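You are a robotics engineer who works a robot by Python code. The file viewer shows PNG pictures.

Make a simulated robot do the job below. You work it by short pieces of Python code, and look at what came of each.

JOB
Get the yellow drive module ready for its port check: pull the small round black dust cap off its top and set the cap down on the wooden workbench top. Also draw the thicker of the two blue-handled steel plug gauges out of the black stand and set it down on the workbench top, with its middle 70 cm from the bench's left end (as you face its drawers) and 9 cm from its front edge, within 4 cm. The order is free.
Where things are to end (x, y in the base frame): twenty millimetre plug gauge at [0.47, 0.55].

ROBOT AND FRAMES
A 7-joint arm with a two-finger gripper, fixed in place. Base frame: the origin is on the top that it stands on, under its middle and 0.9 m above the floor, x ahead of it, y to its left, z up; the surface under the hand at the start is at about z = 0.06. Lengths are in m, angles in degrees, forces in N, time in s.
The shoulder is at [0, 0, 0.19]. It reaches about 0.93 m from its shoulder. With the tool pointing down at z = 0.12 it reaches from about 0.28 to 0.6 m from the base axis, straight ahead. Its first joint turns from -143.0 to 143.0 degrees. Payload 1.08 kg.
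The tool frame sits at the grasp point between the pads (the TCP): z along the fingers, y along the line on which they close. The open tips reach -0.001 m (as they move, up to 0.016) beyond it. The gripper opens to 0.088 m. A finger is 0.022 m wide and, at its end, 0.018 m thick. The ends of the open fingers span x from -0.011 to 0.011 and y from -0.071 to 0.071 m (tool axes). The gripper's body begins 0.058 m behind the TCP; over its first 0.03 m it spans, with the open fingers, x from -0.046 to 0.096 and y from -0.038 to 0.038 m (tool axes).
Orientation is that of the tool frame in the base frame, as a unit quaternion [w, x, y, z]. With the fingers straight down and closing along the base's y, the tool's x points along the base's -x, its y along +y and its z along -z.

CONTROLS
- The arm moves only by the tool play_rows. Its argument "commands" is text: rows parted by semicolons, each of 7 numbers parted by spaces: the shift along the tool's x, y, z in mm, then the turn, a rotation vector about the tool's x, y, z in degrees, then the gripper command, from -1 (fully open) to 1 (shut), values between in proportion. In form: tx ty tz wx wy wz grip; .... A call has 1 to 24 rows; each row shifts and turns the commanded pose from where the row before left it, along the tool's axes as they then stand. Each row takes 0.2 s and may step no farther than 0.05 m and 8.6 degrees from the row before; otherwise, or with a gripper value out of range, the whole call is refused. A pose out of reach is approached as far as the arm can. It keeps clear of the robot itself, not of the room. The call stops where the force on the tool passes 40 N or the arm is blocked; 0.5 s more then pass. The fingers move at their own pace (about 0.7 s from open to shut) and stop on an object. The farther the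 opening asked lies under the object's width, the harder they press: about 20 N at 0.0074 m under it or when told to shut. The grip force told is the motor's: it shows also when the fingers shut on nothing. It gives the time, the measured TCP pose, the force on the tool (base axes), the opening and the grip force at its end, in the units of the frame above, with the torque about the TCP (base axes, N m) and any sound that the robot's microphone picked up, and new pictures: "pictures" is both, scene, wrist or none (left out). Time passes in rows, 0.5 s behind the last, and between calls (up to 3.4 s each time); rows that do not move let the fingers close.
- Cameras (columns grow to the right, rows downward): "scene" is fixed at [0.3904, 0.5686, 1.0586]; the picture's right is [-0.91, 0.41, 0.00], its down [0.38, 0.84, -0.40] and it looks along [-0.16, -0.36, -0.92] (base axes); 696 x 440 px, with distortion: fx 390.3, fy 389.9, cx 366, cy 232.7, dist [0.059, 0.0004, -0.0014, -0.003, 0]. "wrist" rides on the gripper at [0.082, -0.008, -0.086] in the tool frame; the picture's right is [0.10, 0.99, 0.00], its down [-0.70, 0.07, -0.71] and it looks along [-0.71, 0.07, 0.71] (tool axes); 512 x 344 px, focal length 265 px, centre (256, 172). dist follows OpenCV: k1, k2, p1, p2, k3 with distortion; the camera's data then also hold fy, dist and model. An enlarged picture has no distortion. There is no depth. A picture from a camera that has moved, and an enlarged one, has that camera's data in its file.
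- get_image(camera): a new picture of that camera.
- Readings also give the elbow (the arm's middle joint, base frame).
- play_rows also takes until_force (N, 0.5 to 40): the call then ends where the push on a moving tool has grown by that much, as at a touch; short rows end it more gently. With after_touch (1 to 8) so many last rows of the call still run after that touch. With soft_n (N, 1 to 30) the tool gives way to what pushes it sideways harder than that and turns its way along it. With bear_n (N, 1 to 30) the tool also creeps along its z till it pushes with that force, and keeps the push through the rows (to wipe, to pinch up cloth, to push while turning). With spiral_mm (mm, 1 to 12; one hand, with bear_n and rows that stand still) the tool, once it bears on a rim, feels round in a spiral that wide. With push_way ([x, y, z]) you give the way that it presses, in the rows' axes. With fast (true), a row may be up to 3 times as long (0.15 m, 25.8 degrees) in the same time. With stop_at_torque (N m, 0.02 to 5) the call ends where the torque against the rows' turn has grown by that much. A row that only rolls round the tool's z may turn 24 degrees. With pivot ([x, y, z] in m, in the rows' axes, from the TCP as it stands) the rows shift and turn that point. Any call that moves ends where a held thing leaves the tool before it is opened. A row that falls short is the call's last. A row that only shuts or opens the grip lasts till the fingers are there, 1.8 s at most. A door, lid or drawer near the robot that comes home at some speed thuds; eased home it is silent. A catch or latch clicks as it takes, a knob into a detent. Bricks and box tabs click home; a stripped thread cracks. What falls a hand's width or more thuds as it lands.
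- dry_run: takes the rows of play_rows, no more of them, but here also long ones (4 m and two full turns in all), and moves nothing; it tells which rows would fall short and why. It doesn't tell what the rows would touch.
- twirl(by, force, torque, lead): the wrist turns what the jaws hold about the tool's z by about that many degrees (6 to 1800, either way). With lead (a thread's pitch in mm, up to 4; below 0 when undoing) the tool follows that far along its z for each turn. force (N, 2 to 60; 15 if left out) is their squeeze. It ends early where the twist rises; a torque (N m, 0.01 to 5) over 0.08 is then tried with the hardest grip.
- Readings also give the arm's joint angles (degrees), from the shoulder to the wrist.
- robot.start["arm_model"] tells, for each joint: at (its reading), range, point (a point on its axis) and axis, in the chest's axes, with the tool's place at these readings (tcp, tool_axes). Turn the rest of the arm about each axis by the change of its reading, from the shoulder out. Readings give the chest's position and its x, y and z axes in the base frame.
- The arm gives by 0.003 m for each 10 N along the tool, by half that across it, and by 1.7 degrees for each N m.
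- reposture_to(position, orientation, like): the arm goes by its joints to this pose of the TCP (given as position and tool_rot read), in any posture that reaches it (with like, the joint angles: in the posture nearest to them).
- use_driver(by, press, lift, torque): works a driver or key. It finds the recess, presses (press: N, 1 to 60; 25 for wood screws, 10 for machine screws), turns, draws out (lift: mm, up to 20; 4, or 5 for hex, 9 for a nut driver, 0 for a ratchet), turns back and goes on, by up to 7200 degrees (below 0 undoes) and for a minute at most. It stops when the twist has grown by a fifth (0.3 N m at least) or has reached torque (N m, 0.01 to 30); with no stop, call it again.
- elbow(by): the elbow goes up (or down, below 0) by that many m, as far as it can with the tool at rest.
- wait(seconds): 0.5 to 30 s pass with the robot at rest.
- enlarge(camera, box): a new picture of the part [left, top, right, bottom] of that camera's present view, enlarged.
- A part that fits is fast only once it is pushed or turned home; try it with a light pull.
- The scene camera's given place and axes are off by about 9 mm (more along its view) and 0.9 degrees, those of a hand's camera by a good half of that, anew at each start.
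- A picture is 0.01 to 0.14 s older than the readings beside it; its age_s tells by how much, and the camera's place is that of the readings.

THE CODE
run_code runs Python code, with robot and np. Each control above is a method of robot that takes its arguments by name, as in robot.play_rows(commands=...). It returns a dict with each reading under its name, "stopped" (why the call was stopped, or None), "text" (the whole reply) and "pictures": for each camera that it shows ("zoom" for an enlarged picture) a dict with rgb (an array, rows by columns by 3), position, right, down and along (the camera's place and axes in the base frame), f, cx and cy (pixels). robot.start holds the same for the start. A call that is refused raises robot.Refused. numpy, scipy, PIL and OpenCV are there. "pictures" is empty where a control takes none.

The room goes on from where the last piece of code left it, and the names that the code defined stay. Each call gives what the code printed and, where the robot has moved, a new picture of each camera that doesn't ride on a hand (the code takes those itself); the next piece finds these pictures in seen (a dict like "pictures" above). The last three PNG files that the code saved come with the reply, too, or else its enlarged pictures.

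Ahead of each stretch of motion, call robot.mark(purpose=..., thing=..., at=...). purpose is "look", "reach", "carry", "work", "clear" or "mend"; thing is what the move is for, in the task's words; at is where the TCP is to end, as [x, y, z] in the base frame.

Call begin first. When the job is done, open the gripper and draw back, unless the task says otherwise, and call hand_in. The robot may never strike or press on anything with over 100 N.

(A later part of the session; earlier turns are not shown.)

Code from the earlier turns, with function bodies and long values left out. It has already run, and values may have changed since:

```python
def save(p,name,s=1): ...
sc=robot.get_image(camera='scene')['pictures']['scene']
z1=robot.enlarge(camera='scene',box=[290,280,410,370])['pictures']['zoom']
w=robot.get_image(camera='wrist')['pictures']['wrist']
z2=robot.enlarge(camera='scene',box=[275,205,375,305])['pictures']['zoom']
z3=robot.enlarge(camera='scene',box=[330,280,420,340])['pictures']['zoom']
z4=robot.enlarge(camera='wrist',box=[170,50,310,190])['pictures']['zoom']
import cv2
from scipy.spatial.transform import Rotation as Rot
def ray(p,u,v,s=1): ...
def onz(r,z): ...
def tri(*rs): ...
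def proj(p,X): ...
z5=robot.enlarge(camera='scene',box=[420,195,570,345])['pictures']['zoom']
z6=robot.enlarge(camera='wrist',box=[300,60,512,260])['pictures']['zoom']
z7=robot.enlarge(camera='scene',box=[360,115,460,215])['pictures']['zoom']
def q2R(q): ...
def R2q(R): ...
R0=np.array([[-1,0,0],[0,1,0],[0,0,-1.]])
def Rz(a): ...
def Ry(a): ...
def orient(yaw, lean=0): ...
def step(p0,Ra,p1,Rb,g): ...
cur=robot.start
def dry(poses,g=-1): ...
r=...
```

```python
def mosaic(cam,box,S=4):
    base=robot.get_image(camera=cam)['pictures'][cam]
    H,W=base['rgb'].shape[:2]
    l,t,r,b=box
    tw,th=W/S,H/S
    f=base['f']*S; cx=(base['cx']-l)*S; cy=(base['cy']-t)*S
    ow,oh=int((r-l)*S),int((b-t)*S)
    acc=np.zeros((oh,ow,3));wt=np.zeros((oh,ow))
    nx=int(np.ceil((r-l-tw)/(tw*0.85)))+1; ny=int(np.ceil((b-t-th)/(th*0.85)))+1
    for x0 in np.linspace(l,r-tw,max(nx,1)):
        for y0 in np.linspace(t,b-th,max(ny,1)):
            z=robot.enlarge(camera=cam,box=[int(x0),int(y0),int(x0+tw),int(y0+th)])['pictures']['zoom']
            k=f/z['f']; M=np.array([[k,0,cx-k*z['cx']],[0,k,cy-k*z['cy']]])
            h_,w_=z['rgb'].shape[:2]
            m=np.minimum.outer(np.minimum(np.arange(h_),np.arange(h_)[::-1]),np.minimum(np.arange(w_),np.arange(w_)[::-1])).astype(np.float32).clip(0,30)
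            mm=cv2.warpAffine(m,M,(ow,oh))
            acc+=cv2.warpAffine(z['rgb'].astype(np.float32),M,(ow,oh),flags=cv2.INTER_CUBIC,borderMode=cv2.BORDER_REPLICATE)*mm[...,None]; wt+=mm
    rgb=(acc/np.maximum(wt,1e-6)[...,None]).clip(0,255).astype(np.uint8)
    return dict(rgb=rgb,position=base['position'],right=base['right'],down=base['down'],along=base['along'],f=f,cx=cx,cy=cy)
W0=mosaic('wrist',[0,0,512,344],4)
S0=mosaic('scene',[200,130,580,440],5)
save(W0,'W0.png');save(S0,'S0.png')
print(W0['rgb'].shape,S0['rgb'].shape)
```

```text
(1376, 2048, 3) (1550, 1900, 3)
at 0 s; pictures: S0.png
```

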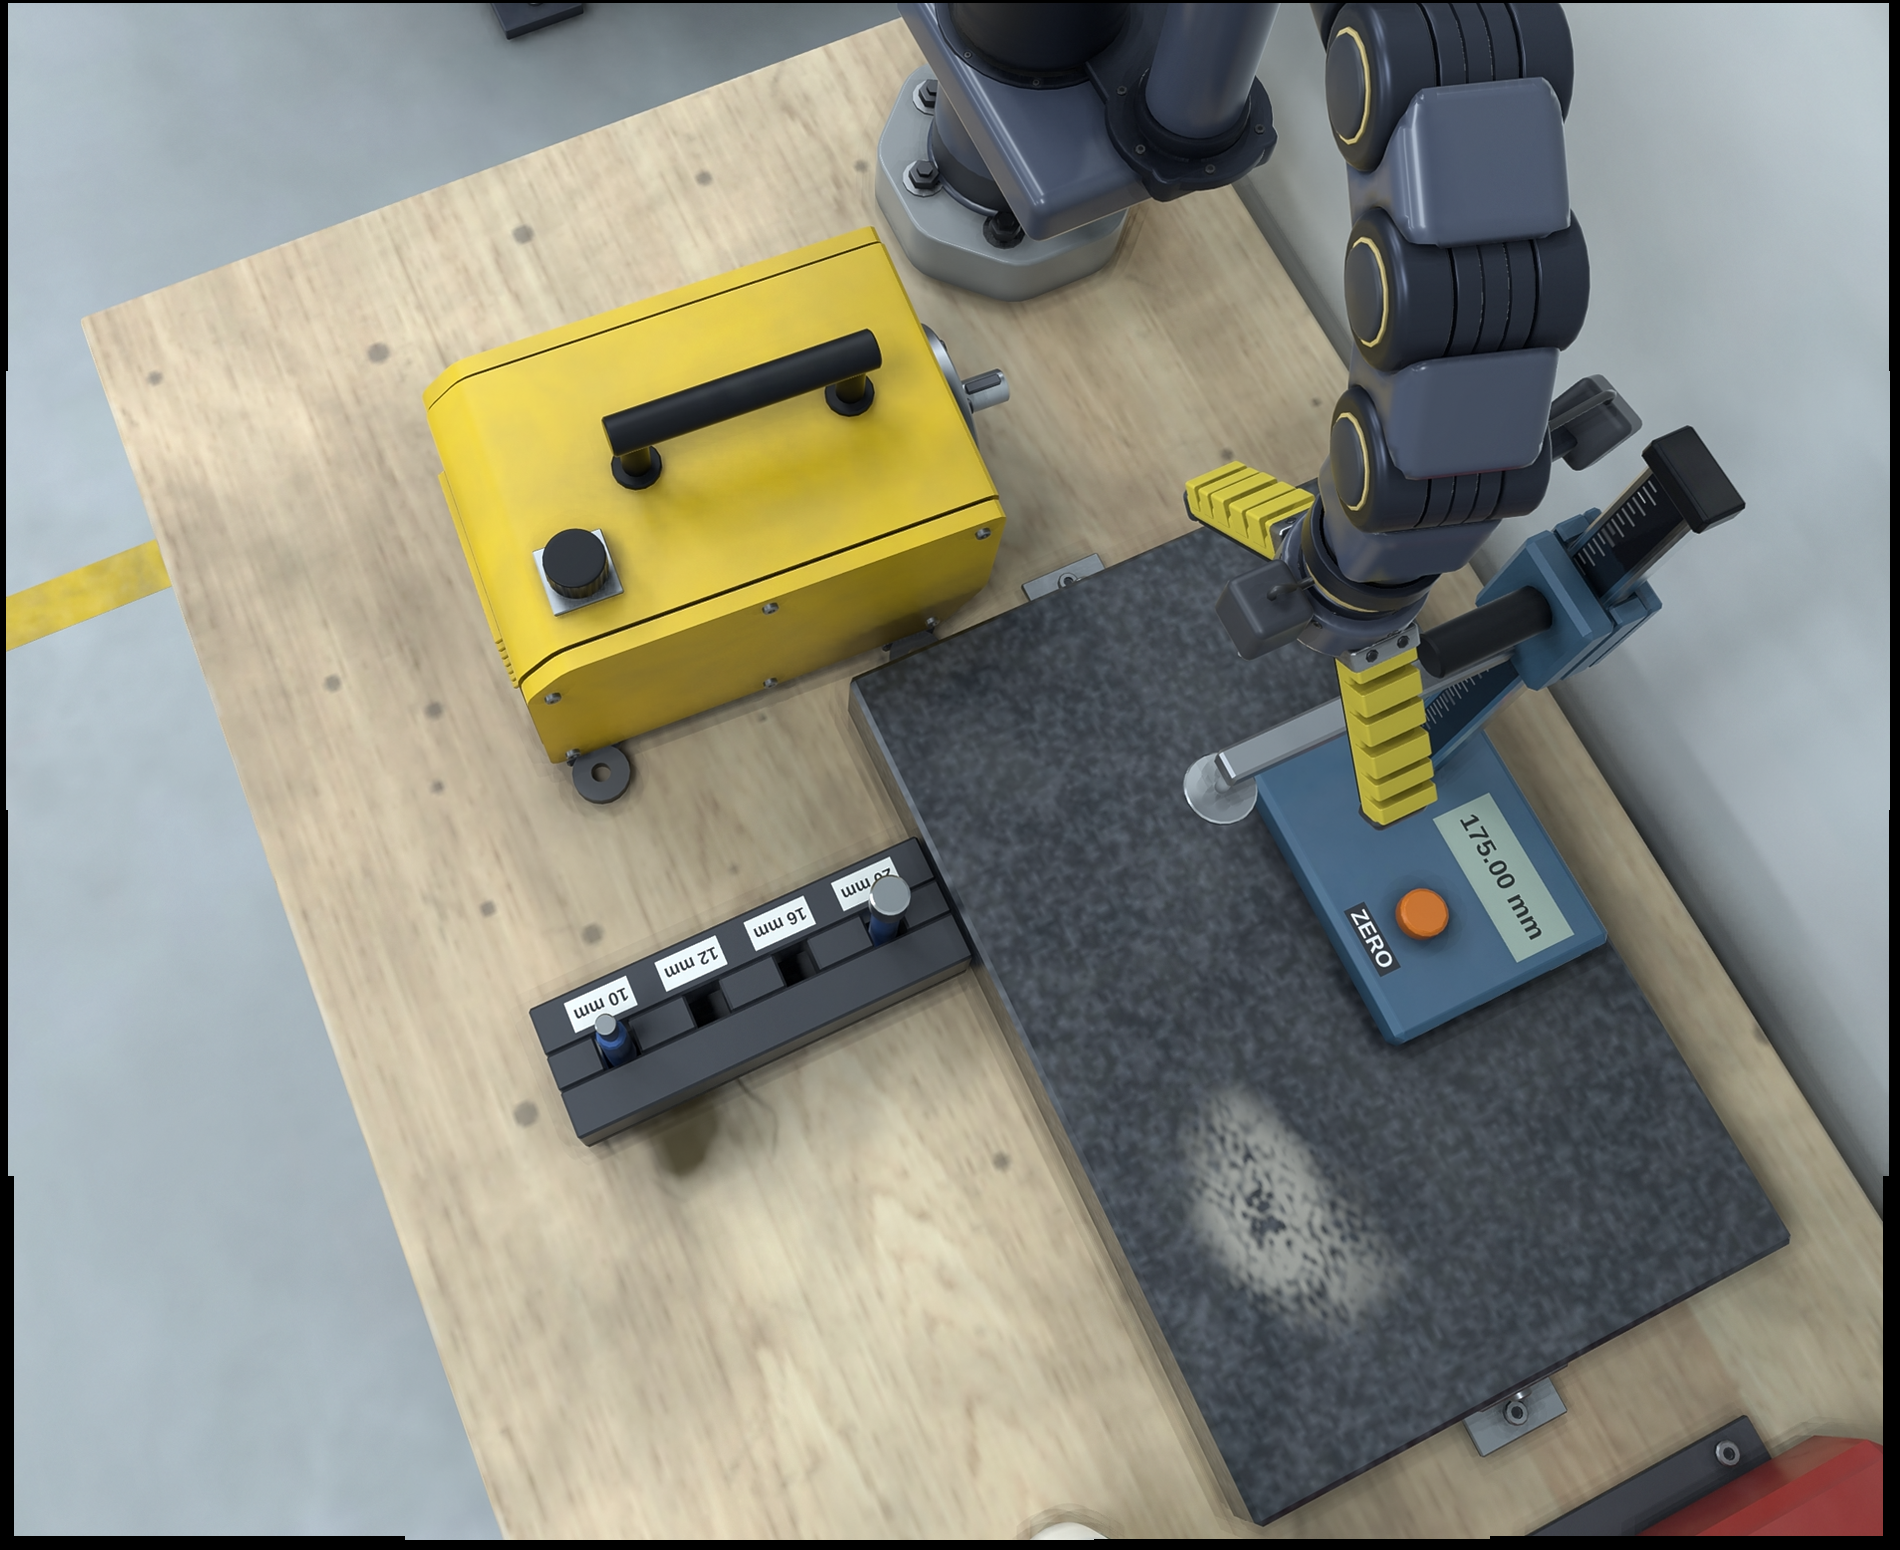

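View /workdir/runs/start0/W0.png

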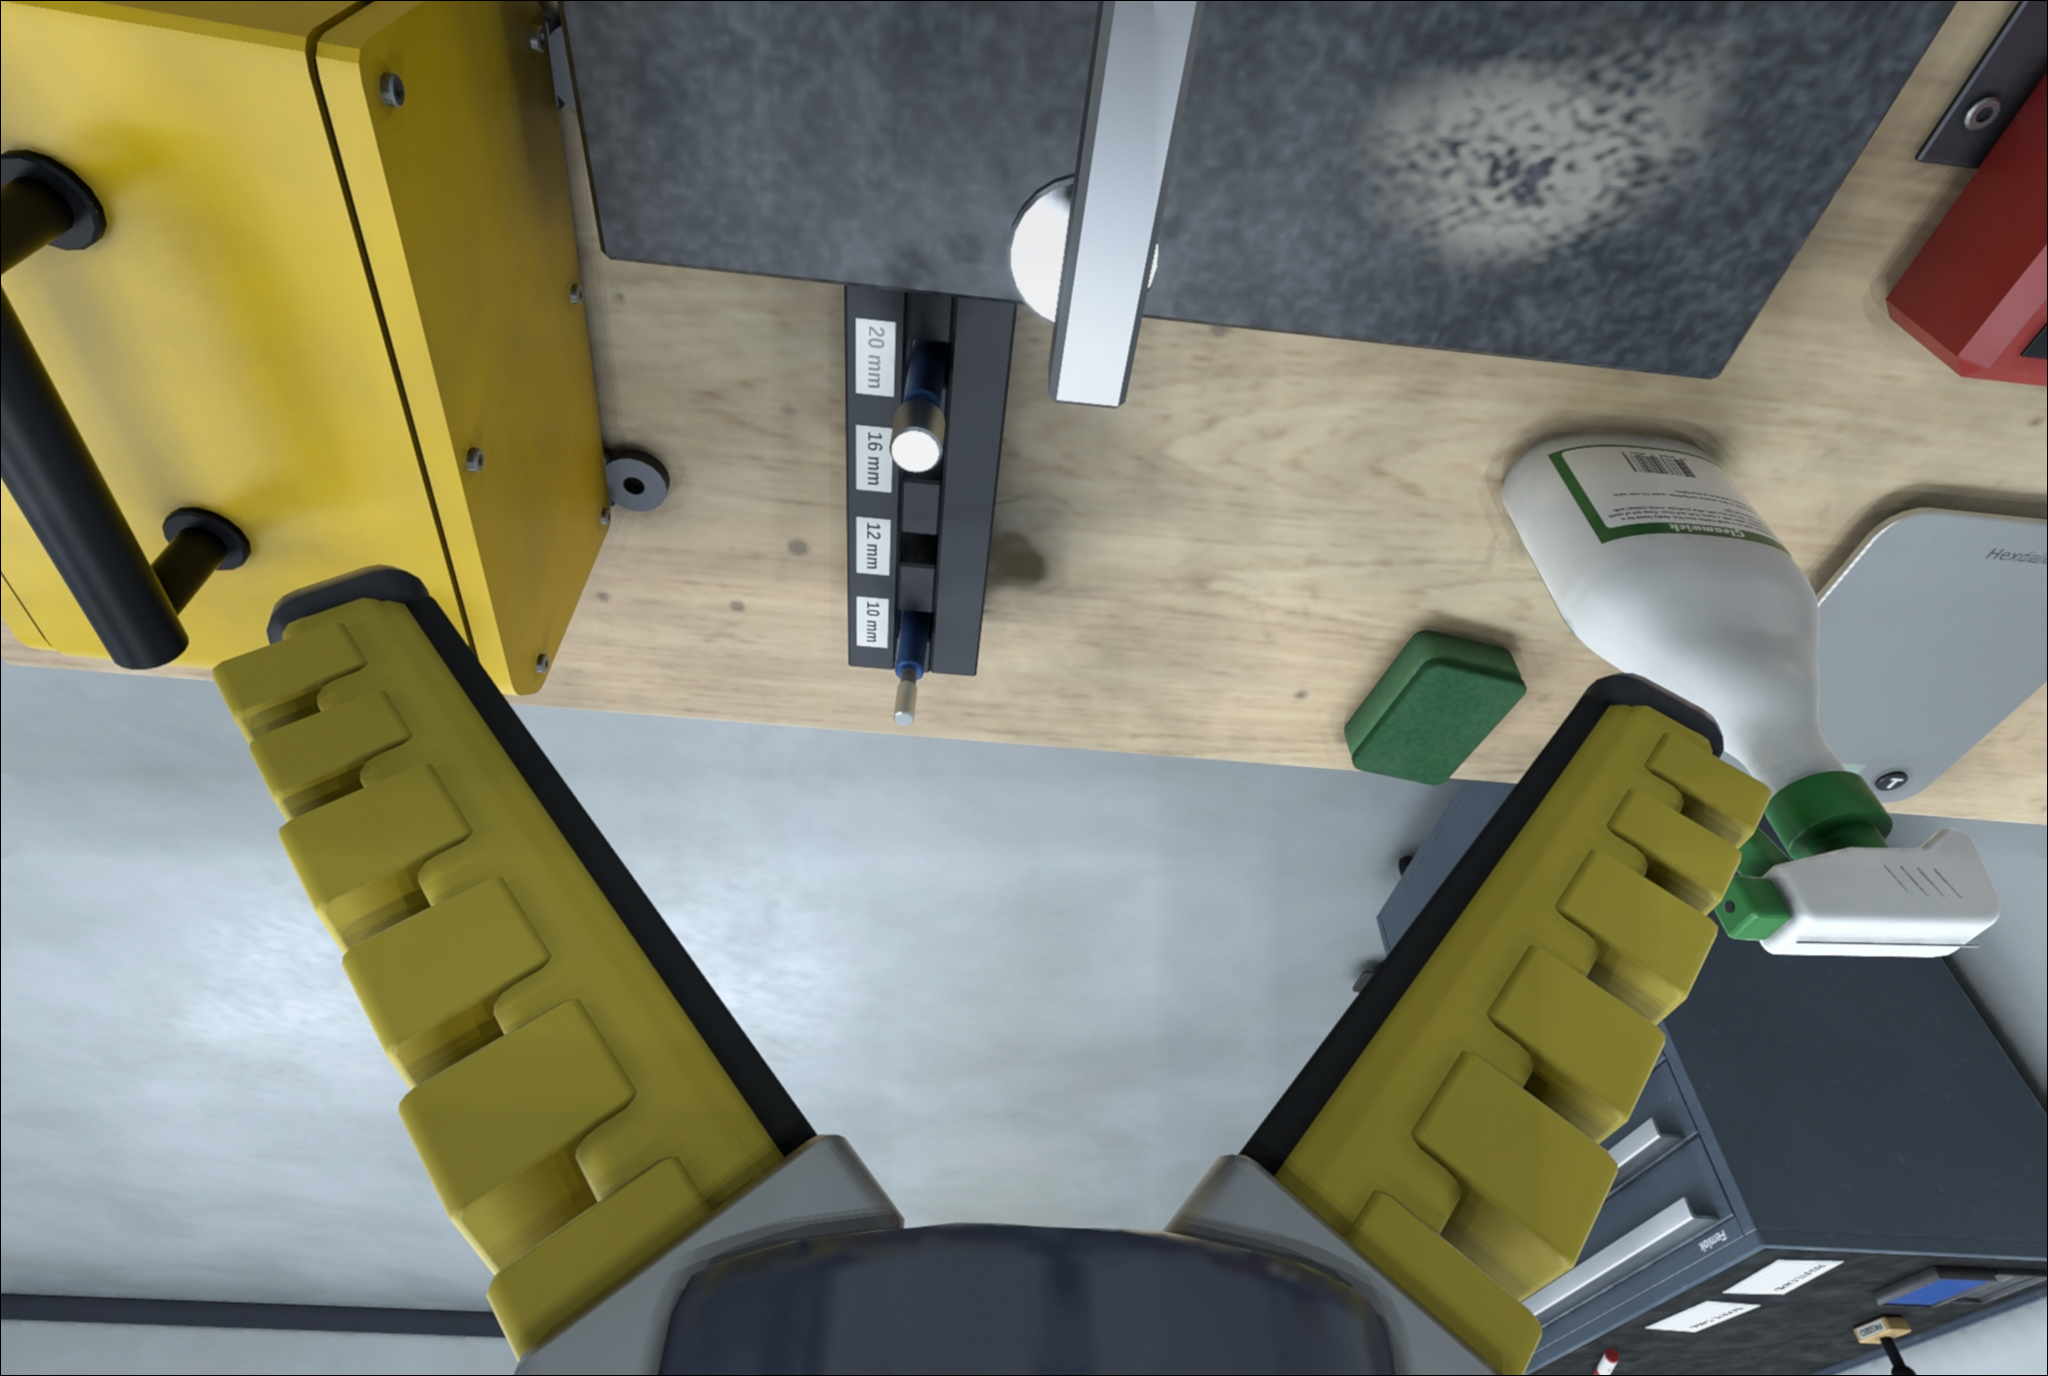

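```python
from scipy.optimize import least_squares
def camR(p): 
    M=np.array([p['right'],p['down'],p['along']],float).T
    U,_,Vt=np.linalg.svd(M); return U@Vt
W0['kind']='w';S0['kind']='s'
W0['tp']=np.array(robot.start['position']);W0['tR']=q2R(robot.start['tool_rot'])
print(W0['tR'].T@(W0['position']-W0['tp']), W0['tR'].T@camR(W0))
CAMP=W0['tR'].T@(W0['position']-W0['tp']);CAMR=W0['tR'].T@camR(W0)
views={'S0':S0,'W0':W0}
obs={ # name: {view:(u,v)}, constraint
'knotA':{'S0':(592,933),'W0':(798,547)},
'knotB':{'S0':(488,908),'W0':(737,606)},
'knotC':{'S0':(438,786),'W0':(602,596)},
'knotD':{'S0':(762,717),'W0':(618,298)},
'washer':{'S0':(601,772),'W0':(634,485)},
'g20':{'S0':(889,895),'W0':(915,451)},
'g10':{'S0':(605,1023),'W0':(904,718)},
'l10a':{'S0':(564,1004),'W0':(856,646)},
'l10b':{'S0':(627,976),'W0':(856,597)},
'l10c':{'S0':(637,1004),'W0':(888,599)},
'l12a':{'S0':(655,963),'W0':(856,573)},
'l12b':{'S0':(717,936),'W0':(856,517)},
'l12c':{'S0':(727,963),'W0':(890,519)},
'l12d':{'S0':(665,991),'W0':(889,576)},
'l16a':{'S0':(744,923),'W0':(856,489)},
'l16b':{'S0':(806,896),'W0':(856,424)},
'l16d':{'S0':(754,951),'W0':(891,492)},
'l20a':{'S0':(832,883),'W0':(856,393)},
'l20b':{'S0':(892,857),'W0':(856,318)},
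'l20d':{'S0':(842,910),'W0':(894,397)},
'scr1':{'S0':(983,534),'W0':(396,90)},
'scr2':{'S0':(770,609),'W0':(478,460)},
'scr3':{'S0':(552,699),'W0':(544,662)},
'scr4':{'S0':(770,684),'W0':(578,294)},
'vise':{'S0':(1727,1452),'W0':(1983,112)},
'stain':{'S0':(1265,1217),'W0':(1522,172)},
'hgA':{'S0':(1233,768),'W0':(1118,403)},
'hgB':{'S0':(1225,753),'W0':(1058,399)},
}
zfix={'knotA':0,'knotB':0,'knotC':0,'knotD':0}
samez=[[k for k in obs if k[0]=='l']]
# mirror pairs on fingers (left = -y, right = +y)
pairs=[((213,666),(1771,790)),((250,742),(1742,851)),((279,828),(1718,927)),((343,957),(1666,1038)),((399,1104),(1618,1164)),((488,1296),(1542,1330)),
((817,1136),(1240,1155)),((903,1222),(1168,1228)),((636,1094),(1412,1135)),((549,955),(1487,1015)),((471,831),(1556,907)),((411,735),(1607,823)),((366,661),(1645,761)),((677,1158),(1378,1191)),((578,1000),(1465,1052)),((502,877),(1531,945)),((430,764),(1592,849))]
edges=[('S0',(83,320),'xy'),('S0',(503,1538),'x'),('S0',(270,858),'x'),('S0',(898,18),'y'),('W0',(10,663),'x'),('W0',(1000,742),'x'),('W0',(2040,824),'x')]
def corrected(v,x):
    q=dict(v)
    if v['kind']=='s':
        R=Rot.from_rotvec(x[3:6]).as_matrix()@camR(v); P=v['position']+x[0:3]
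    else:
        R=v['tR']@Rot.from_rotvec(x[9:12]).as_matrix()@CAMR; P=v['tp']+v['tR']@(CAMP+x[6:9])
        if 'di' in v and len(x)>=v['di']+6:
            d=x[v['di']:v['di']+6]; Q=Rot.from_rotvec(d[3:]).as_matrix(); R=Q@R; P=v['tp']+d[:3]+Q@(P-v['tp'])
    q.update(position=P,right=R[:,0],down=R[:,1],along=R[:,2]); return q
def solve(verbose=True):
    wv=[k for k in views if views[k]['kind']=='w']
    for i,k in enumerate(wv): views[k]['di']=14+6*i
    n0=14+6*len(wv)
    names=list(obs)
    x0=np.zeros(n0); x0[12:14]=[0.56,-0.15]
    P0=[]
    for n in names:
        rs=[ray(views[k],*uv) for k,uv in obs[n].items()]
        P0.append(tri(*rs)[0] if len(rs)>1 else onz(rs[0],zfix.get(n,0)))
    def res(x,rep=False):
        C={k:corrected(v,x[:n0]) for k,v in views.items()}
        P=dict(zip(names,x[n0:].reshape(-1,3)))
        r=[*(x[0:3]/0.006),*(x[3:6]/np.radians(0.55)),*(x[6:9]/0.003),*(x[9:12]/np.radians(0.33)),(x[12]-0.56)/0.004,(x[13]+0.15)/0.004]
        for k in wv:
            d=x[views[k]['di']:views[k]['di']+6]; r+=[*(d[:3]/0.0004),*(d[3:]/np.radians(0.08))]
        for n in names:
            for k,uv in obs[n].items():
                e=(proj(C[k],P[n])-uv); r+=list(e/1.3)
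                if rep and np.linalg.norm(e)>2.5: print('  big',n,k,e)
            if n in zfix: r.append((P[n][2]-zfix[n])/0.0003)
        for g in samez:
            m=np.mean([P[n][2] for n in g]); r+=[(P[n][2]-m)/0.0002 for n in g]
        for k,uv,t in edges:
            X=onz(ray(C[k],*uv),0)
            if 'x' in t: r.append((X[0]-x[12])/0.0015)
            if 'y' in t: r.append((X[1]-x[13])/0.0015)
        T=dict(W0); Rt=Rot.from_rotvec(x[9:12]).as_matrix()@CAMR; T.update(position=CAMP+x[6:9],right=Rt[:,0],down=Rt[:,1],along=Rt[:,2])
        Mi=np.array([1,-1,1.]); xs=[]
        for a,b in pairs:
            o1,d1=ray(T,*a);o2,d2=ray(T,*b);o2=o2*Mi;d2=d2*Mi
            n=np.cross(d1,d2);n/=np.linalg.norm(n); r.append((o1-o2)@n/0.0003)
            X=tri((o1,d1),(o2,d2))[0]; xs.append(X)
        # near faces of the fingers lie at x=+0.011
        r.append((np.mean([xs[i][0] for i in (8,9,10,11,12,14,15,16)])-0.011)/0.001)
        if rep: print(np.array(xs))
        return np.array(r)
    s=least_squares(res,np.r_[x0,np.ravel(P0)],loss='soft_l1',x_scale=0.001)
    if verbose: res(s.x,True)
    cov=np.linalg.inv(s.jac.T@s.jac); sd=np.sqrt(np.diag(cov))
    print('cost',s.cost,'scene',s.x[:3],np.degrees(s.x[3:6]),'wrist',s.x[6:9],np.degrees(s.x[9:12]),'sd',sd[6:9],'edges',s.x[12:14])
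    return s.x[:n0],dict(zip(names,s.x[n0:].reshape(-1,3))),dict(zip(names,sd[n0:].reshape(-1,3)))
X,PT,SD=solve()
for n in ('g20','g10','l20a','l10a','scr1','scr2','scr3','washer','hgA'): print(n,PT[n],SD[n])
Sc=corrected(S0,X)
for zz in (0.17,0.18,0.19): print('cap',onz(ray(Sc,575,557),zz))
```

```text
[ 0.0799 -0.0067 -0.0865] [[ 0.1004 -0.7002 -0.7069]
 [ 0.9949  0.0707  0.0714]
 [-0.     -0.7105  0.7037]]
  big vise S0 [-226.7512   -0.0595]
  big stain S0 [3.6429 0.4718]
  big hgA S0 [4.3128 3.1785]
  big hgB S0 [-2.0799 -3.0309]
[[ 0.0103 -0.0707 -0.0209]
 [ 0.0109 -0.0633 -0.0292]
 [ 0.0108 -0.0572 -0.0373]
 [ 0.0113 -0.0478 -0.0478]
 [ 0.0112 -0.0401 -0.0575]
 [ 0.0117 -0.0308 -0.068 ]
 [ 0.01   -0.0141 -0.0577]
 [ 0.0129 -0.008  -0.0636]
 [ 0.0114 -0.0258 -0.0563]
 [ 0.0105 -0.0346 -0.0464]
 [ 0.0108 -0.0436 -0.0364]
 [ 0.0106 -0.0518 -0.0269]
 [ 0.0105 -0.0589 -0.0188]
 [ 0.0124 -0.0221 -0.0605]
 [ 0.0118 -0.0312 -0.0502]
 [ 0.0116 -0.0396 -0.0407]
 [ 0.0111 -0.0489 -0.0303]]
cost 193.50879667244405 scene [ 0.0002  0.0052 -0.0002] [ 0.0904  0.2097 -0.0494] wrist [ 0.0008 -0.0012  0.0008] [ 0.4082  0.0351 -0.3886] sd [0.0027 0.0005 0.0022] edges [ 0.5623 -0.1489]
g20 [0.2757 0.3992 0.1131] [0.0027 0.0012 0.0018]
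g10 [0.4241 0.3992 0.1135] [0.0029 0.0015 0.0015]
l20a [0.2922 0.3692 0.0473] [0.0027 0.0014 0.001 ]
l10a [0.4421 0.3691 0.0473] [0.003  0.0017 0.001 ]
scr1 [0.1578 0.2579 0.1452] [0.0026 0.0014 0.0021]
scr2 [0.2732 0.2521 0.1487] [0.0027 0.0014 0.0017]
scr3 [0.3889 0.2445 0.1301] [0.0029 0.0016 0.0015]
washer [0.3793 0.2525 0.0095] [0.003  0.0018 0.0016]
hgA [0.1468 0.4446 0.2898] [0.003  0.0008 0.0038]
cap [0.3522 0.1952 0.17  ]
cap [0.3527 0.1995 0.18  ]
cap [0.3531 0.2038 0.19  ]
at 0 s; pictures: none, as the robot has not moved
```

```python
del obs['vise']; del obs['hgA']; del obs['hgB']
X,PT,SD=solve(False)
from scipy.spatial.transform import Slerp
from math import comb
cmd=dict(p=np.array(robot.start['position'],float),R=q2R(robot.start['tool_rot']),g=-1.0)
def gw(width): return 1-2*width/0.088
def ease(t): return t*t*(3-2*t)
def bez(P,n=400):
    P=np.array(P,float);k=len(P)-1;t=np.linspace(0,1,n)[:,None]
    return sum(comb(k,i)*t**i*(1-t)**(k-i)*P[i] for i in range(k+1))
def plan(ctrl,R1=None,g1=None,N=12,rspan=(0,1),gspan=(0,1),curve=None):
    C=bez([cmd['p']]+list(ctrl)) if curve is None else np.array(curve)
    L=np.r_[0,np.cumsum(np.linalg.norm(np.diff(C,axis=0),axis=1))]
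    R1=cmd['R'] if R1 is None else R1; g1=cmd['g'] if g1 is None else g1
    sl=Slerp([0,1],Rot.from_matrix([cmd['R'],R1])); out=[]
    for i in range(1,N+1):
        t=i/N; s=ease(t)*L[-1]
        p=np.array([np.interp(s,L,C[:,j]) for j in range(3)])
        a=ease(np.clip((t-rspan[0])/(rspan[1]-rspan[0]),0,1)); b=np.clip((t-gspan[0])/(gspan[1]-gspan[0]),0,1)
        out.append((p,sl(a).as_matrix(),cmd['g']+(g1-cmd['g'])*b))
    return out
def rows(tr):
    p,R=cmd['p'],cmd['R'];rs=[]
    for p1,R1,g in tr:
        rs.append(step(p,R,p1,R1,g));p,R=p1,R1
    return '; '.join(rs)
def check(tr):
    a=np.array([[float(v) for v in r.split()] for r in rows(tr).split(';')])
    print('rows',len(a),'max step',np.linalg.norm(a[:,:3],axis=1).max().round(1),'max turn',np.linalg.norm(a[:,3:6],axis=1).max().round(1),robot.dry_run(commands=rows(tr))['text'])
def play(tr,**kw):
    global cur
    r=robot.play_rows(commands=rows(tr),**kw); cur=r
    cmd.update(p=tr[-1][0],R=tr[-1][1],g=tr[-1][2])
    print(r['text'])
    print('meas-cmd',np.array(r['position'])-cmd['p'],Rot.from_matrix(q2R(r['tool_rot'])@cmd['R'].T).as_rotvec(degrees=True))
    return r
def wview(name):
    v=mosaic('wrist',[0,0,512,344],4); v['kind']='w'
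    # tool pose as implied by the camera's given pose
    v['tR']=camR(v)@CAMR.T; v['tp']=v['position']-v['tR']@CAMP
    save(v,name+'.png'); return v
tr=plan([[0.27,0.27,0.37],[0.353,0.20,0.31],[0.353,0.20,0.245]],orient(0),gw(0.060),N=14,gspan=(0.3,0.9))
check(tr)
robot.mark(purpose='reach',thing='black dust cap',at=[0.353,0.20,0.245])
r=play(tr)
W1=wview('W1')
```

```text
cost 11.48625596362521 scene [0.0001 0.0035 0.0014] [ 0.1949  0.2073 -0.0393] wrist [ 0.0008 -0.0011  0.0019] [ 0.4365 -0.036  -0.3515] sd [0.0027 0.0005 0.0023] edges [ 0.5625 -0.1488]
rows 14 max step 39.1 max turn 0.0 every row is in reach
clock: 3.3
position: [0.3525, 0.2008, 0.2461]
tool_rot: [0.001, 0.0, 1.0, -0.002]
contact_force: [0.6, -1.1, 1.2]
ft_torque: [0.01, -0.04, 0.0]
gripper_width: 0.0619
finger_force: 3.0
joint angles: [-41.0, 8.8, 12.5, 23.0, -25.6, 20.6, 41.9]
elbow: [0.2347, 0.0972, 0.569]
joints allow a turn about the tool's z of: [160.0, -220.0]
chest position: [0.0002, -0.0011, 0.2739]
chest axes: [[1.0, 0.0, 0.0], [0.0, 1.0, 0.0], [0.0, 0.0, 1.0]]
meas-cmd [-0.0005  0.0008  0.0011] [-0.2292 -0.1146  0.    ]
at 3 s; pictures: scene
```

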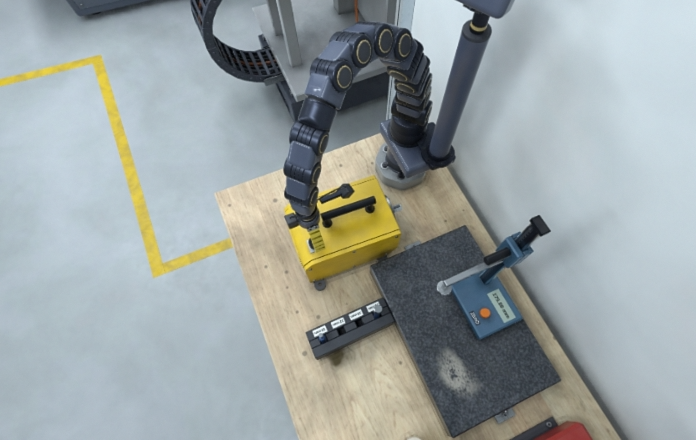

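View /workdir/runs/start0/W1.png

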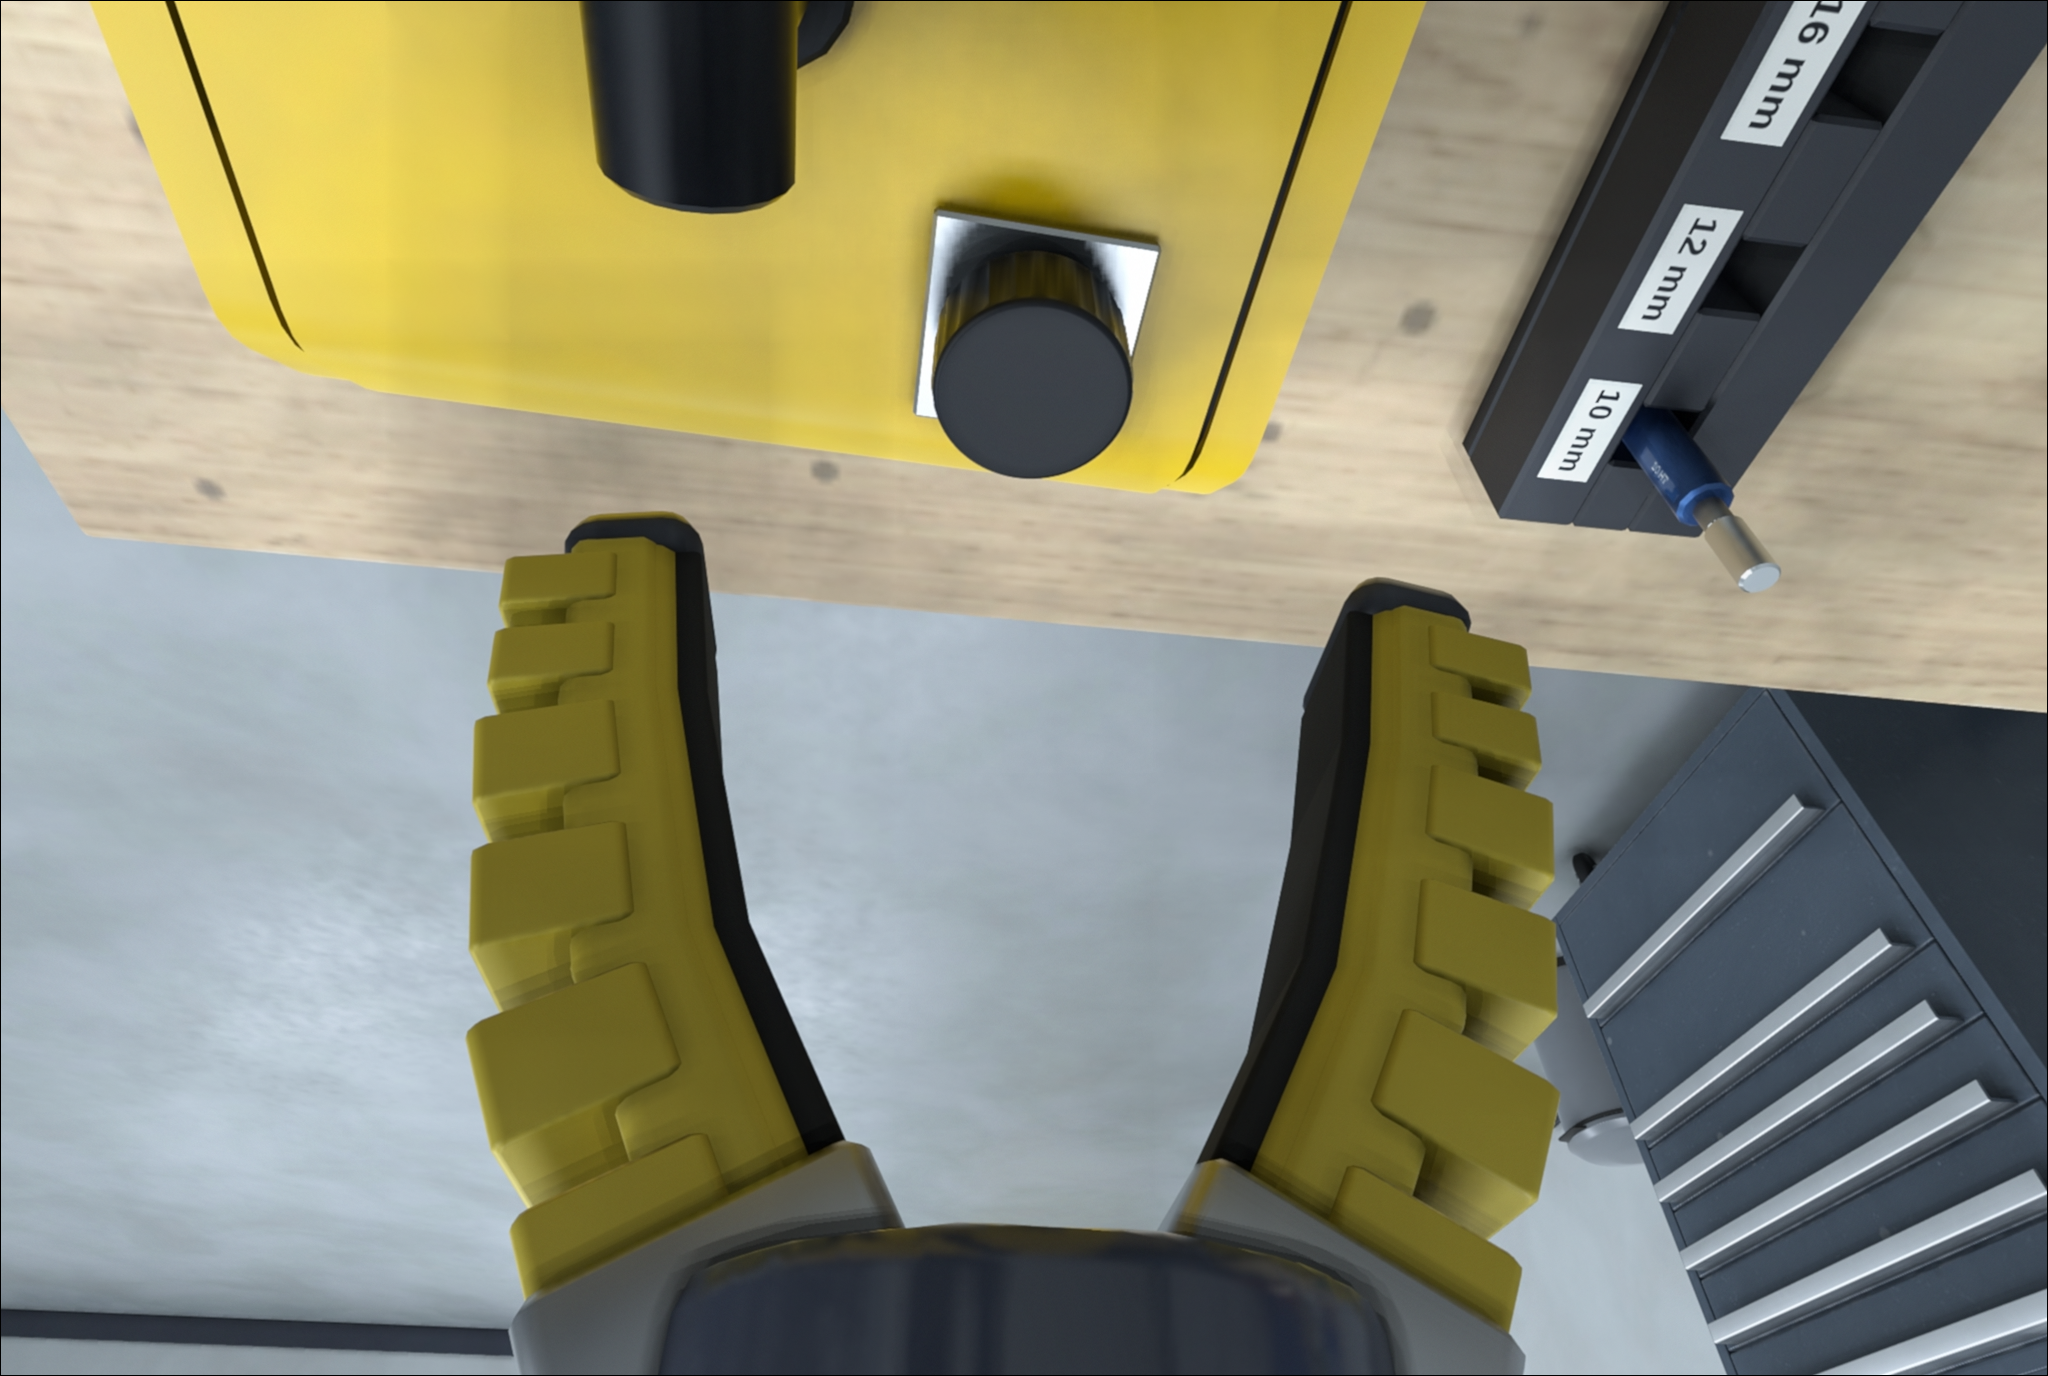

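```python
S1=mosaic('scene',[265,170,381,290],6); S1['kind']='s'; save(S1,'S1.png',2)
print(W1['tp'],cur['position'],R2q(W1['tR']))
```

```text
[0.3516 0.1984 0.244 ] [0.3525, 0.2008, 0.2461] [np.float64(-0.001442928623159532), np.float64(-0.0030950704713065837), np.float64(0.9999922559759699), np.float64(-0.001956140040098827)]
at 3 s; pictures: S1.png
```

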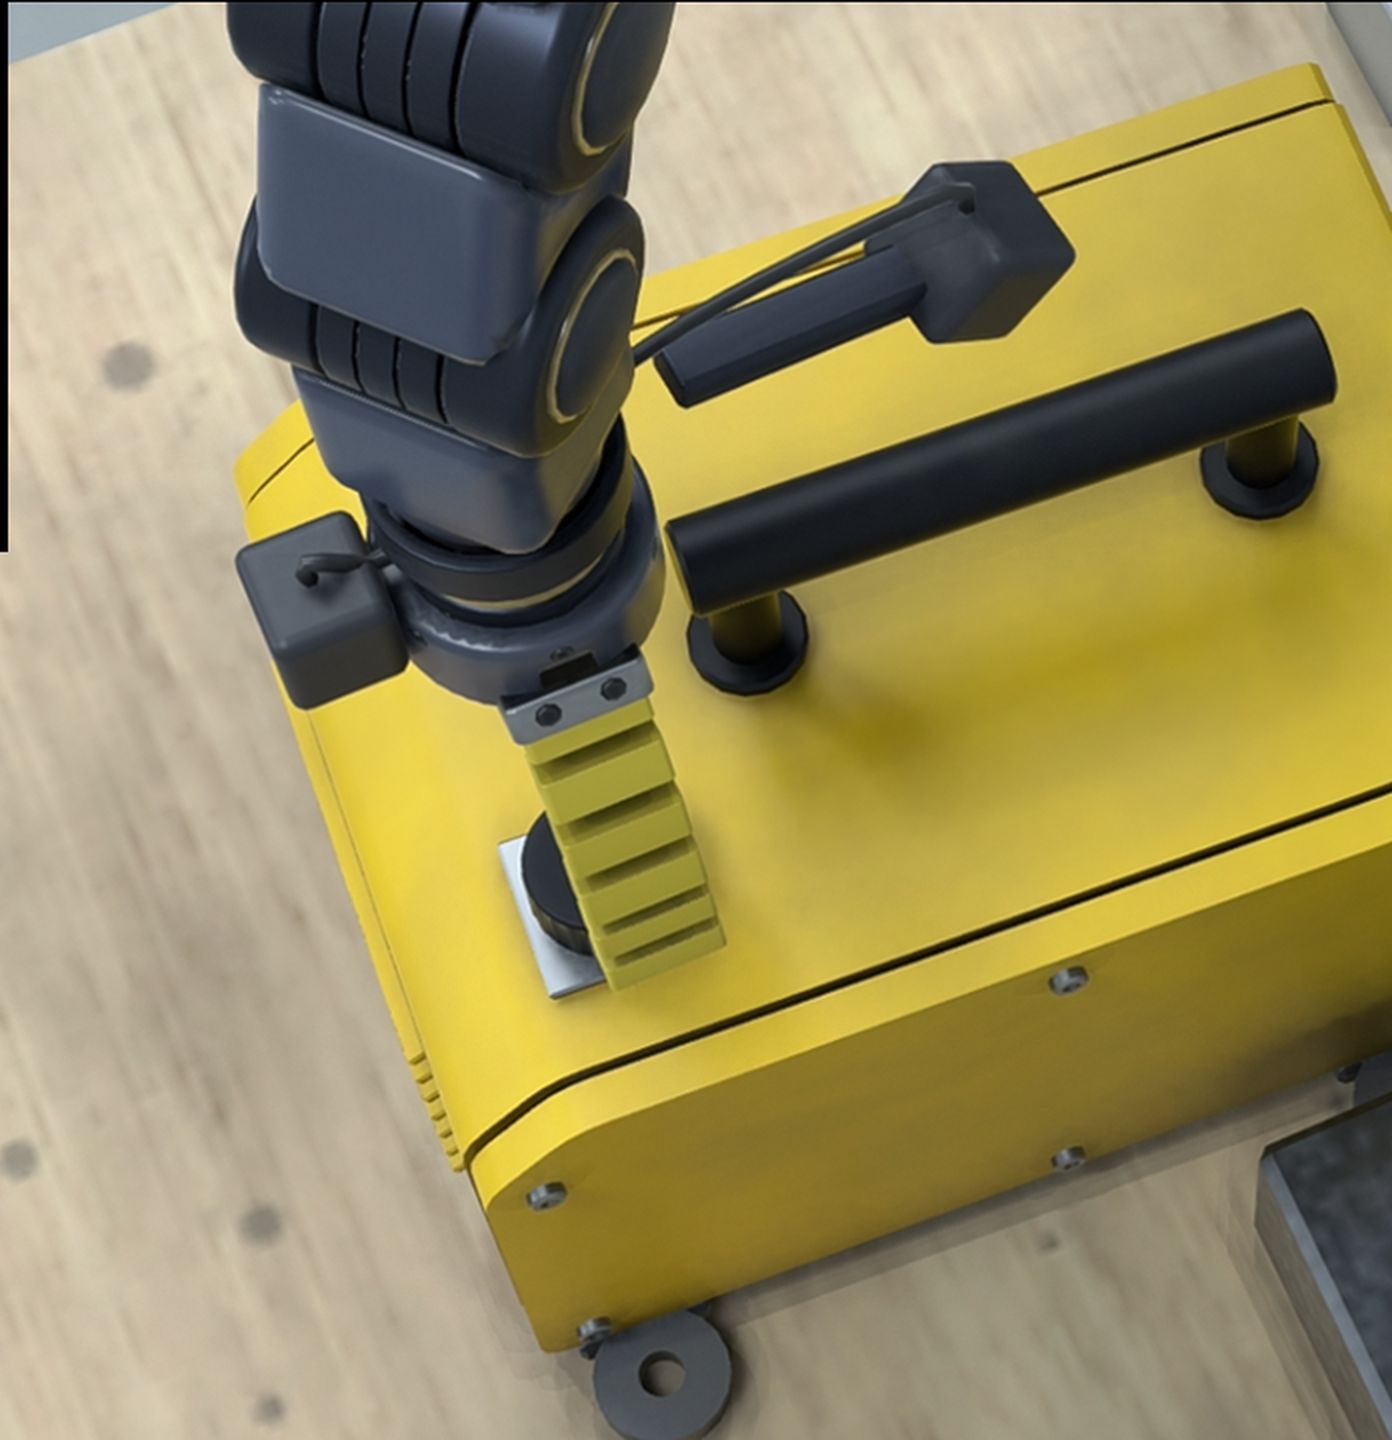

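```python
CAMP=np.array([0.082,-0.008,-0.086])
def settool(v):
    v['tR']=camR(v)@CAMR.T; v['tp']=v['position']-v['tR']@CAMP
settool(W0);settool(W1);print(W0['tp'],W1['tp'])
views['W1']=W1
def add(v,d):
    for n,uv in d.items(): obs.setdefault(n,{})[v]=uv
add('W1',{'knotA':(1417,319),'g10':(1760,577),'l10a':(1537,477),'l10b':(1591,379),'l10c':(1642,384),'l12a':(1618,327),'l12b':(1685,204),'l12c':(1743,211),'l12d':(1671,334),'l16a':(1721,138),'l16d':(1781,146),
 'knotE':(824,470),'knotF':(209,488),'corner':(87,535),'pl1':(937,214),'pl2':(1158,250),'pl3':(916,414),'cap':(1032,389)})
add('S0',{'knotE':(333,683),'knotF':(155,377),'corner':(83,320),'pl1':(601,530),'pl2':(623,591),'pl3':(533,551),'cap':(575,557)})
zfix.update(knotE=0,knotF=0,corner=0); samez.append(['pl1','pl2','pl3'])
edges+= [('W1',(1000,617),'x'),('W1',(2040,711),'x')]
import inspect
plane=[('S0',None)]
S1['kind']='s'; views['S1']=S1
xplane=[('S1',(669/2,967/2),'W1',0.240),('S1',(580.5/2,700.5/2),'W1',0.312)]
def solve(verbose=True):
    wv=[k for k in views if views[k]['kind']=='w']
    for i,k in enumerate(wv): views[k]['di']=14+6*i
    n0=14+6*len(wv)
    names=list(obs)
    x0=np.zeros(n0); x0[12:14]=[0.56,-0.15]
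    P0=[]
    for n in names:
        rs=[ray(views[k],*uv) for k,uv in obs[n].items()]
        P0.append(tri(*rs)[0] if len(rs)>1 else onz(rs[0],zfix.get(n,0)))
    def res(x,rep=False):
        C={k:corrected(v,x[:n0]) for k,v in views.items()}
        P=dict(zip(names,x[n0:].reshape(-1,3)))
        r=[*(x[0:3]/0.006),*(x[3:6]/np.radians(0.55)),*(x[6:9]/0.003),*(x[9:12]/np.radians(0.33)),(x[12]-0.56)/0.004,(x[13]+0.15)/0.004]
        for k in wv:
            d=x[views[k]['di']:views[k]['di']+6]; r+=[*(d[:3]/0.0008),*(d[3:]/np.radians(0.2))]
        for n in names:
            for k,uv in obs[n].items():
                e=(proj(C[k],P[n])-uv); r+=list(e/1.3)
                if rep and np.linalg.norm(e)>2.5: print('  big',n,k,e)
            if n in zfix: r.append((P[n][2]-zfix[n])/0.0003)
        for g in samez:
            m=np.mean([P[n][2] for n in g]); r+=[(P[n][2]-m)/0.0002 for n in g]
        for k,uv,t in edges:
            Y=onz(ray(C[k],*uv),0)
            if 'x' in t: r.append((Y[0]-x[12])/0.0015)
            if 'y' in t: r.append((Y[1]-x[13])/0.0015)
        for k,uv,kw,zz in xplane:
            v=views[kw]; Y=onz(ray(C[k],*uv),zz); e=(Y-v['tp']-x[v['di']:v['di']+3])@v['tR'][:,0]; r.append(e/0.0006)
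            if rep: print('xplane',e)
        T=dict(W0); Rt=Rot.from_rotvec(x[9:12]).as_matrix()@CAMR; T.update(position=CAMP+x[6:9],right=Rt[:,0],down=Rt[:,1],along=Rt[:,2])
        Mi=np.array([1,-1,1.]); xs=[]
        for a,b in pairs:
            o1,d1=ray(T,*a);o2,d2=ray(T,*b);o2=o2*Mi;d2=d2*Mi
            n=np.cross(d1,d2);n/=np.linalg.norm(n); r.append((o1-o2)@n/0.0003)
            xs.append(tri((o1,d1),(o2,d2))[0])
        r.append((np.mean([xs[i][0] for i in (8,9,10,11,12,14,15,16)])-0.011)/0.001)
        return np.array(r)
    s=least_squares(res,np.r_[x0,np.ravel(P0)],loss='soft_l1',x_scale=0.001)
    if verbose: res(s.x,True)
    cov=np.linalg.inv(s.jac.T@s.jac); sd=np.sqrt(np.diag(cov))
    print('cost',s.cost,'scene',s.x[:3],np.degrees(s.x[3:6]),'wrist',s.x[6:9],np.degrees(s.x[9:12]),'sd',sd[6:9],'edges',s.x[12:14])
    for k in wv: d=s.x[views[k]['di']:views[k]['di']+6]; print(k,'tool',views[k]['tp']+d[:3],np.degrees(d[3:]))
    return s.x[:n0],dict(zip(names,s.x[n0:].reshape(-1,3))),dict(zip(names,sd[n0:].reshape(-1,3)))
X,PT,SD=solve()
for n in ('g20','g10','l20a','cap','pl1','pl2','pl3'): print(n,PT[n],SD[n])
C1=corrected(W1,X)
pts=np.array([onz(ray(C1,*uv),PT['cap'][2]) for uv in [(933,388),(1132,388),(1033,298),(1030,478)]]);print(pts,pts.mean(0))
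print('plate centre',(PT['pl2']+PT['pl3'])/2)
for zz in (0.162,0.165,0.168,0.171): print(zz,onz(ray(C1,1040,250),zz))
def toolcam():
    T=dict(W0); Rt=Rot.from_rotvec(X[9:12]).as_matrix()@CAMR; T.update(position=CAMP+X[6:9],right=Rt[:,0],down=Rt[:,1],along=Rt[:,2]); return T
def onx(r,x): o,d=r; return o+d*(x-o[0])/d[0]
T=toolcam()
for uv in [(630,518),(700,545),(708,680),(743,920),(1400,585),(1352,610),(1345,740),(1305,965)]: print(uv,onx(ray(T,*uv),0.010))
```

```text
[0.1333 0.4279 0.3744] [0.3537 0.1997 0.2445]
xplane -0.00039744574810456654
xplane 0.0005246807550393942
cost 18.23253871975571 scene [0.0081 0.0038 0.0024] [ 0.2225  0.5738 -0.144 ] wrist [0.0006 0.0001 0.0017] [ 0.476  -0.1632 -0.285 ] sd [0.0012 0.0004 0.0017] edges [ 0.563  -0.1488]
W0 tool [0.133  0.4276 0.374 ] [-0.0071  0.0861  0.0502]
W1 tool [0.3537 0.1998 0.2448] [-0.0026 -0.2197 -0.1417]
g20 [0.2768 0.3995 0.1118] [0.0012 0.001  0.0016]
g10 [0.426  0.3993 0.1119] [0.0013 0.0012 0.001 ]
l20a [0.2931 0.3695 0.0462] [0.0013 0.0011 0.0008]
cap [0.3544 0.2004 0.1821] [0.0012 0.0008 0.0017]
pl1 [0.3368 0.1837 0.1639] [0.0012 0.0008 0.0016]
pl2 [0.3385 0.2183 0.1639] [0.0011 0.0008 0.0016]
pl3 [0.3718 0.1817 0.164 ] [0.0012 0.0009 0.0016]
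[[0.3559 0.1853 0.1821]
 [0.3524 0.2156 0.1821]
 [0.3399 0.1989 0.1821]
 [0.3705 0.202  0.1821]] [0.3547 0.2004 0.1821]
plate centre [0.3551 0.2    0.1639]
0.162 [0.3414 0.2001 0.162 ]
0.165 [0.3401 0.1999 0.165 ]
0.168 [0.3388 0.1998 0.168 ]
0.171 [0.3376 0.1996 0.171 ]
(630, 518) [ 0.01   -0.0437  0.0087]
(700, 545) [ 0.01   -0.0355  0.0051]
(708, 680) [ 0.01   -0.0304 -0.0145]
(743, 920) [ 0.01   -0.0224 -0.0398]
(1400, 585) [0.01   0.0419 0.009 ]
(1352, 610) [0.01   0.0352 0.0038]
(1345, 740) [ 0.01    0.0303 -0.0158]
(1305, 965) [ 0.01    0.0219 -0.0406]
at 3 s; pictures: none, as the robot has not moved
```

```python
tgt=np.array([0.3545,0.2002,0.1835])
tr=plan([tgt+[0,0,0.03],tgt],None,gw(0.048),N=6,gspan=(0,0.8))
tr+= [(tr[-1][0],tr[-1][1],tr[-1][2]),(tr[-1][0],tr[-1][1],1.0)]
robot.mark(purpose='reach',thing='black dust cap',at=list(tgt))
r=play(tr)
W2=wview('W2')
```

```text
clock: 5.6
position: [0.3554, 0.1996, 0.1856]
tool_rot: [0.002, -0.001, 1.0, 0.0]
contact_force: [0.5, 2.5, 2.9]
mean force: [-0.36, 0.88, 0.74]
ft_torque: [0.02, 0.06, 0.03]
gripper_width: 0.0215
finger_force: 21.6
joint angles: [-38.6, 11.1, 11.6, 24.5, -25.8, 16.4, 42.8]
elbow: [0.2594, 0.1094, 0.5314]
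joints allow a turn about the tool's z of: [160.0, -220.0]
chest position: [0.0002, -0.0011, 0.2739]
chest axes: [[1.0, 0.0, 0.0], [0.0, 1.0, 0.0], [0.0, 0.0, 1.0]]
meas-cmd [ 0.0009 -0.0006  0.0021] [ 0.     -0.2292  0.1146]
at 6 s; pictures: scene
```

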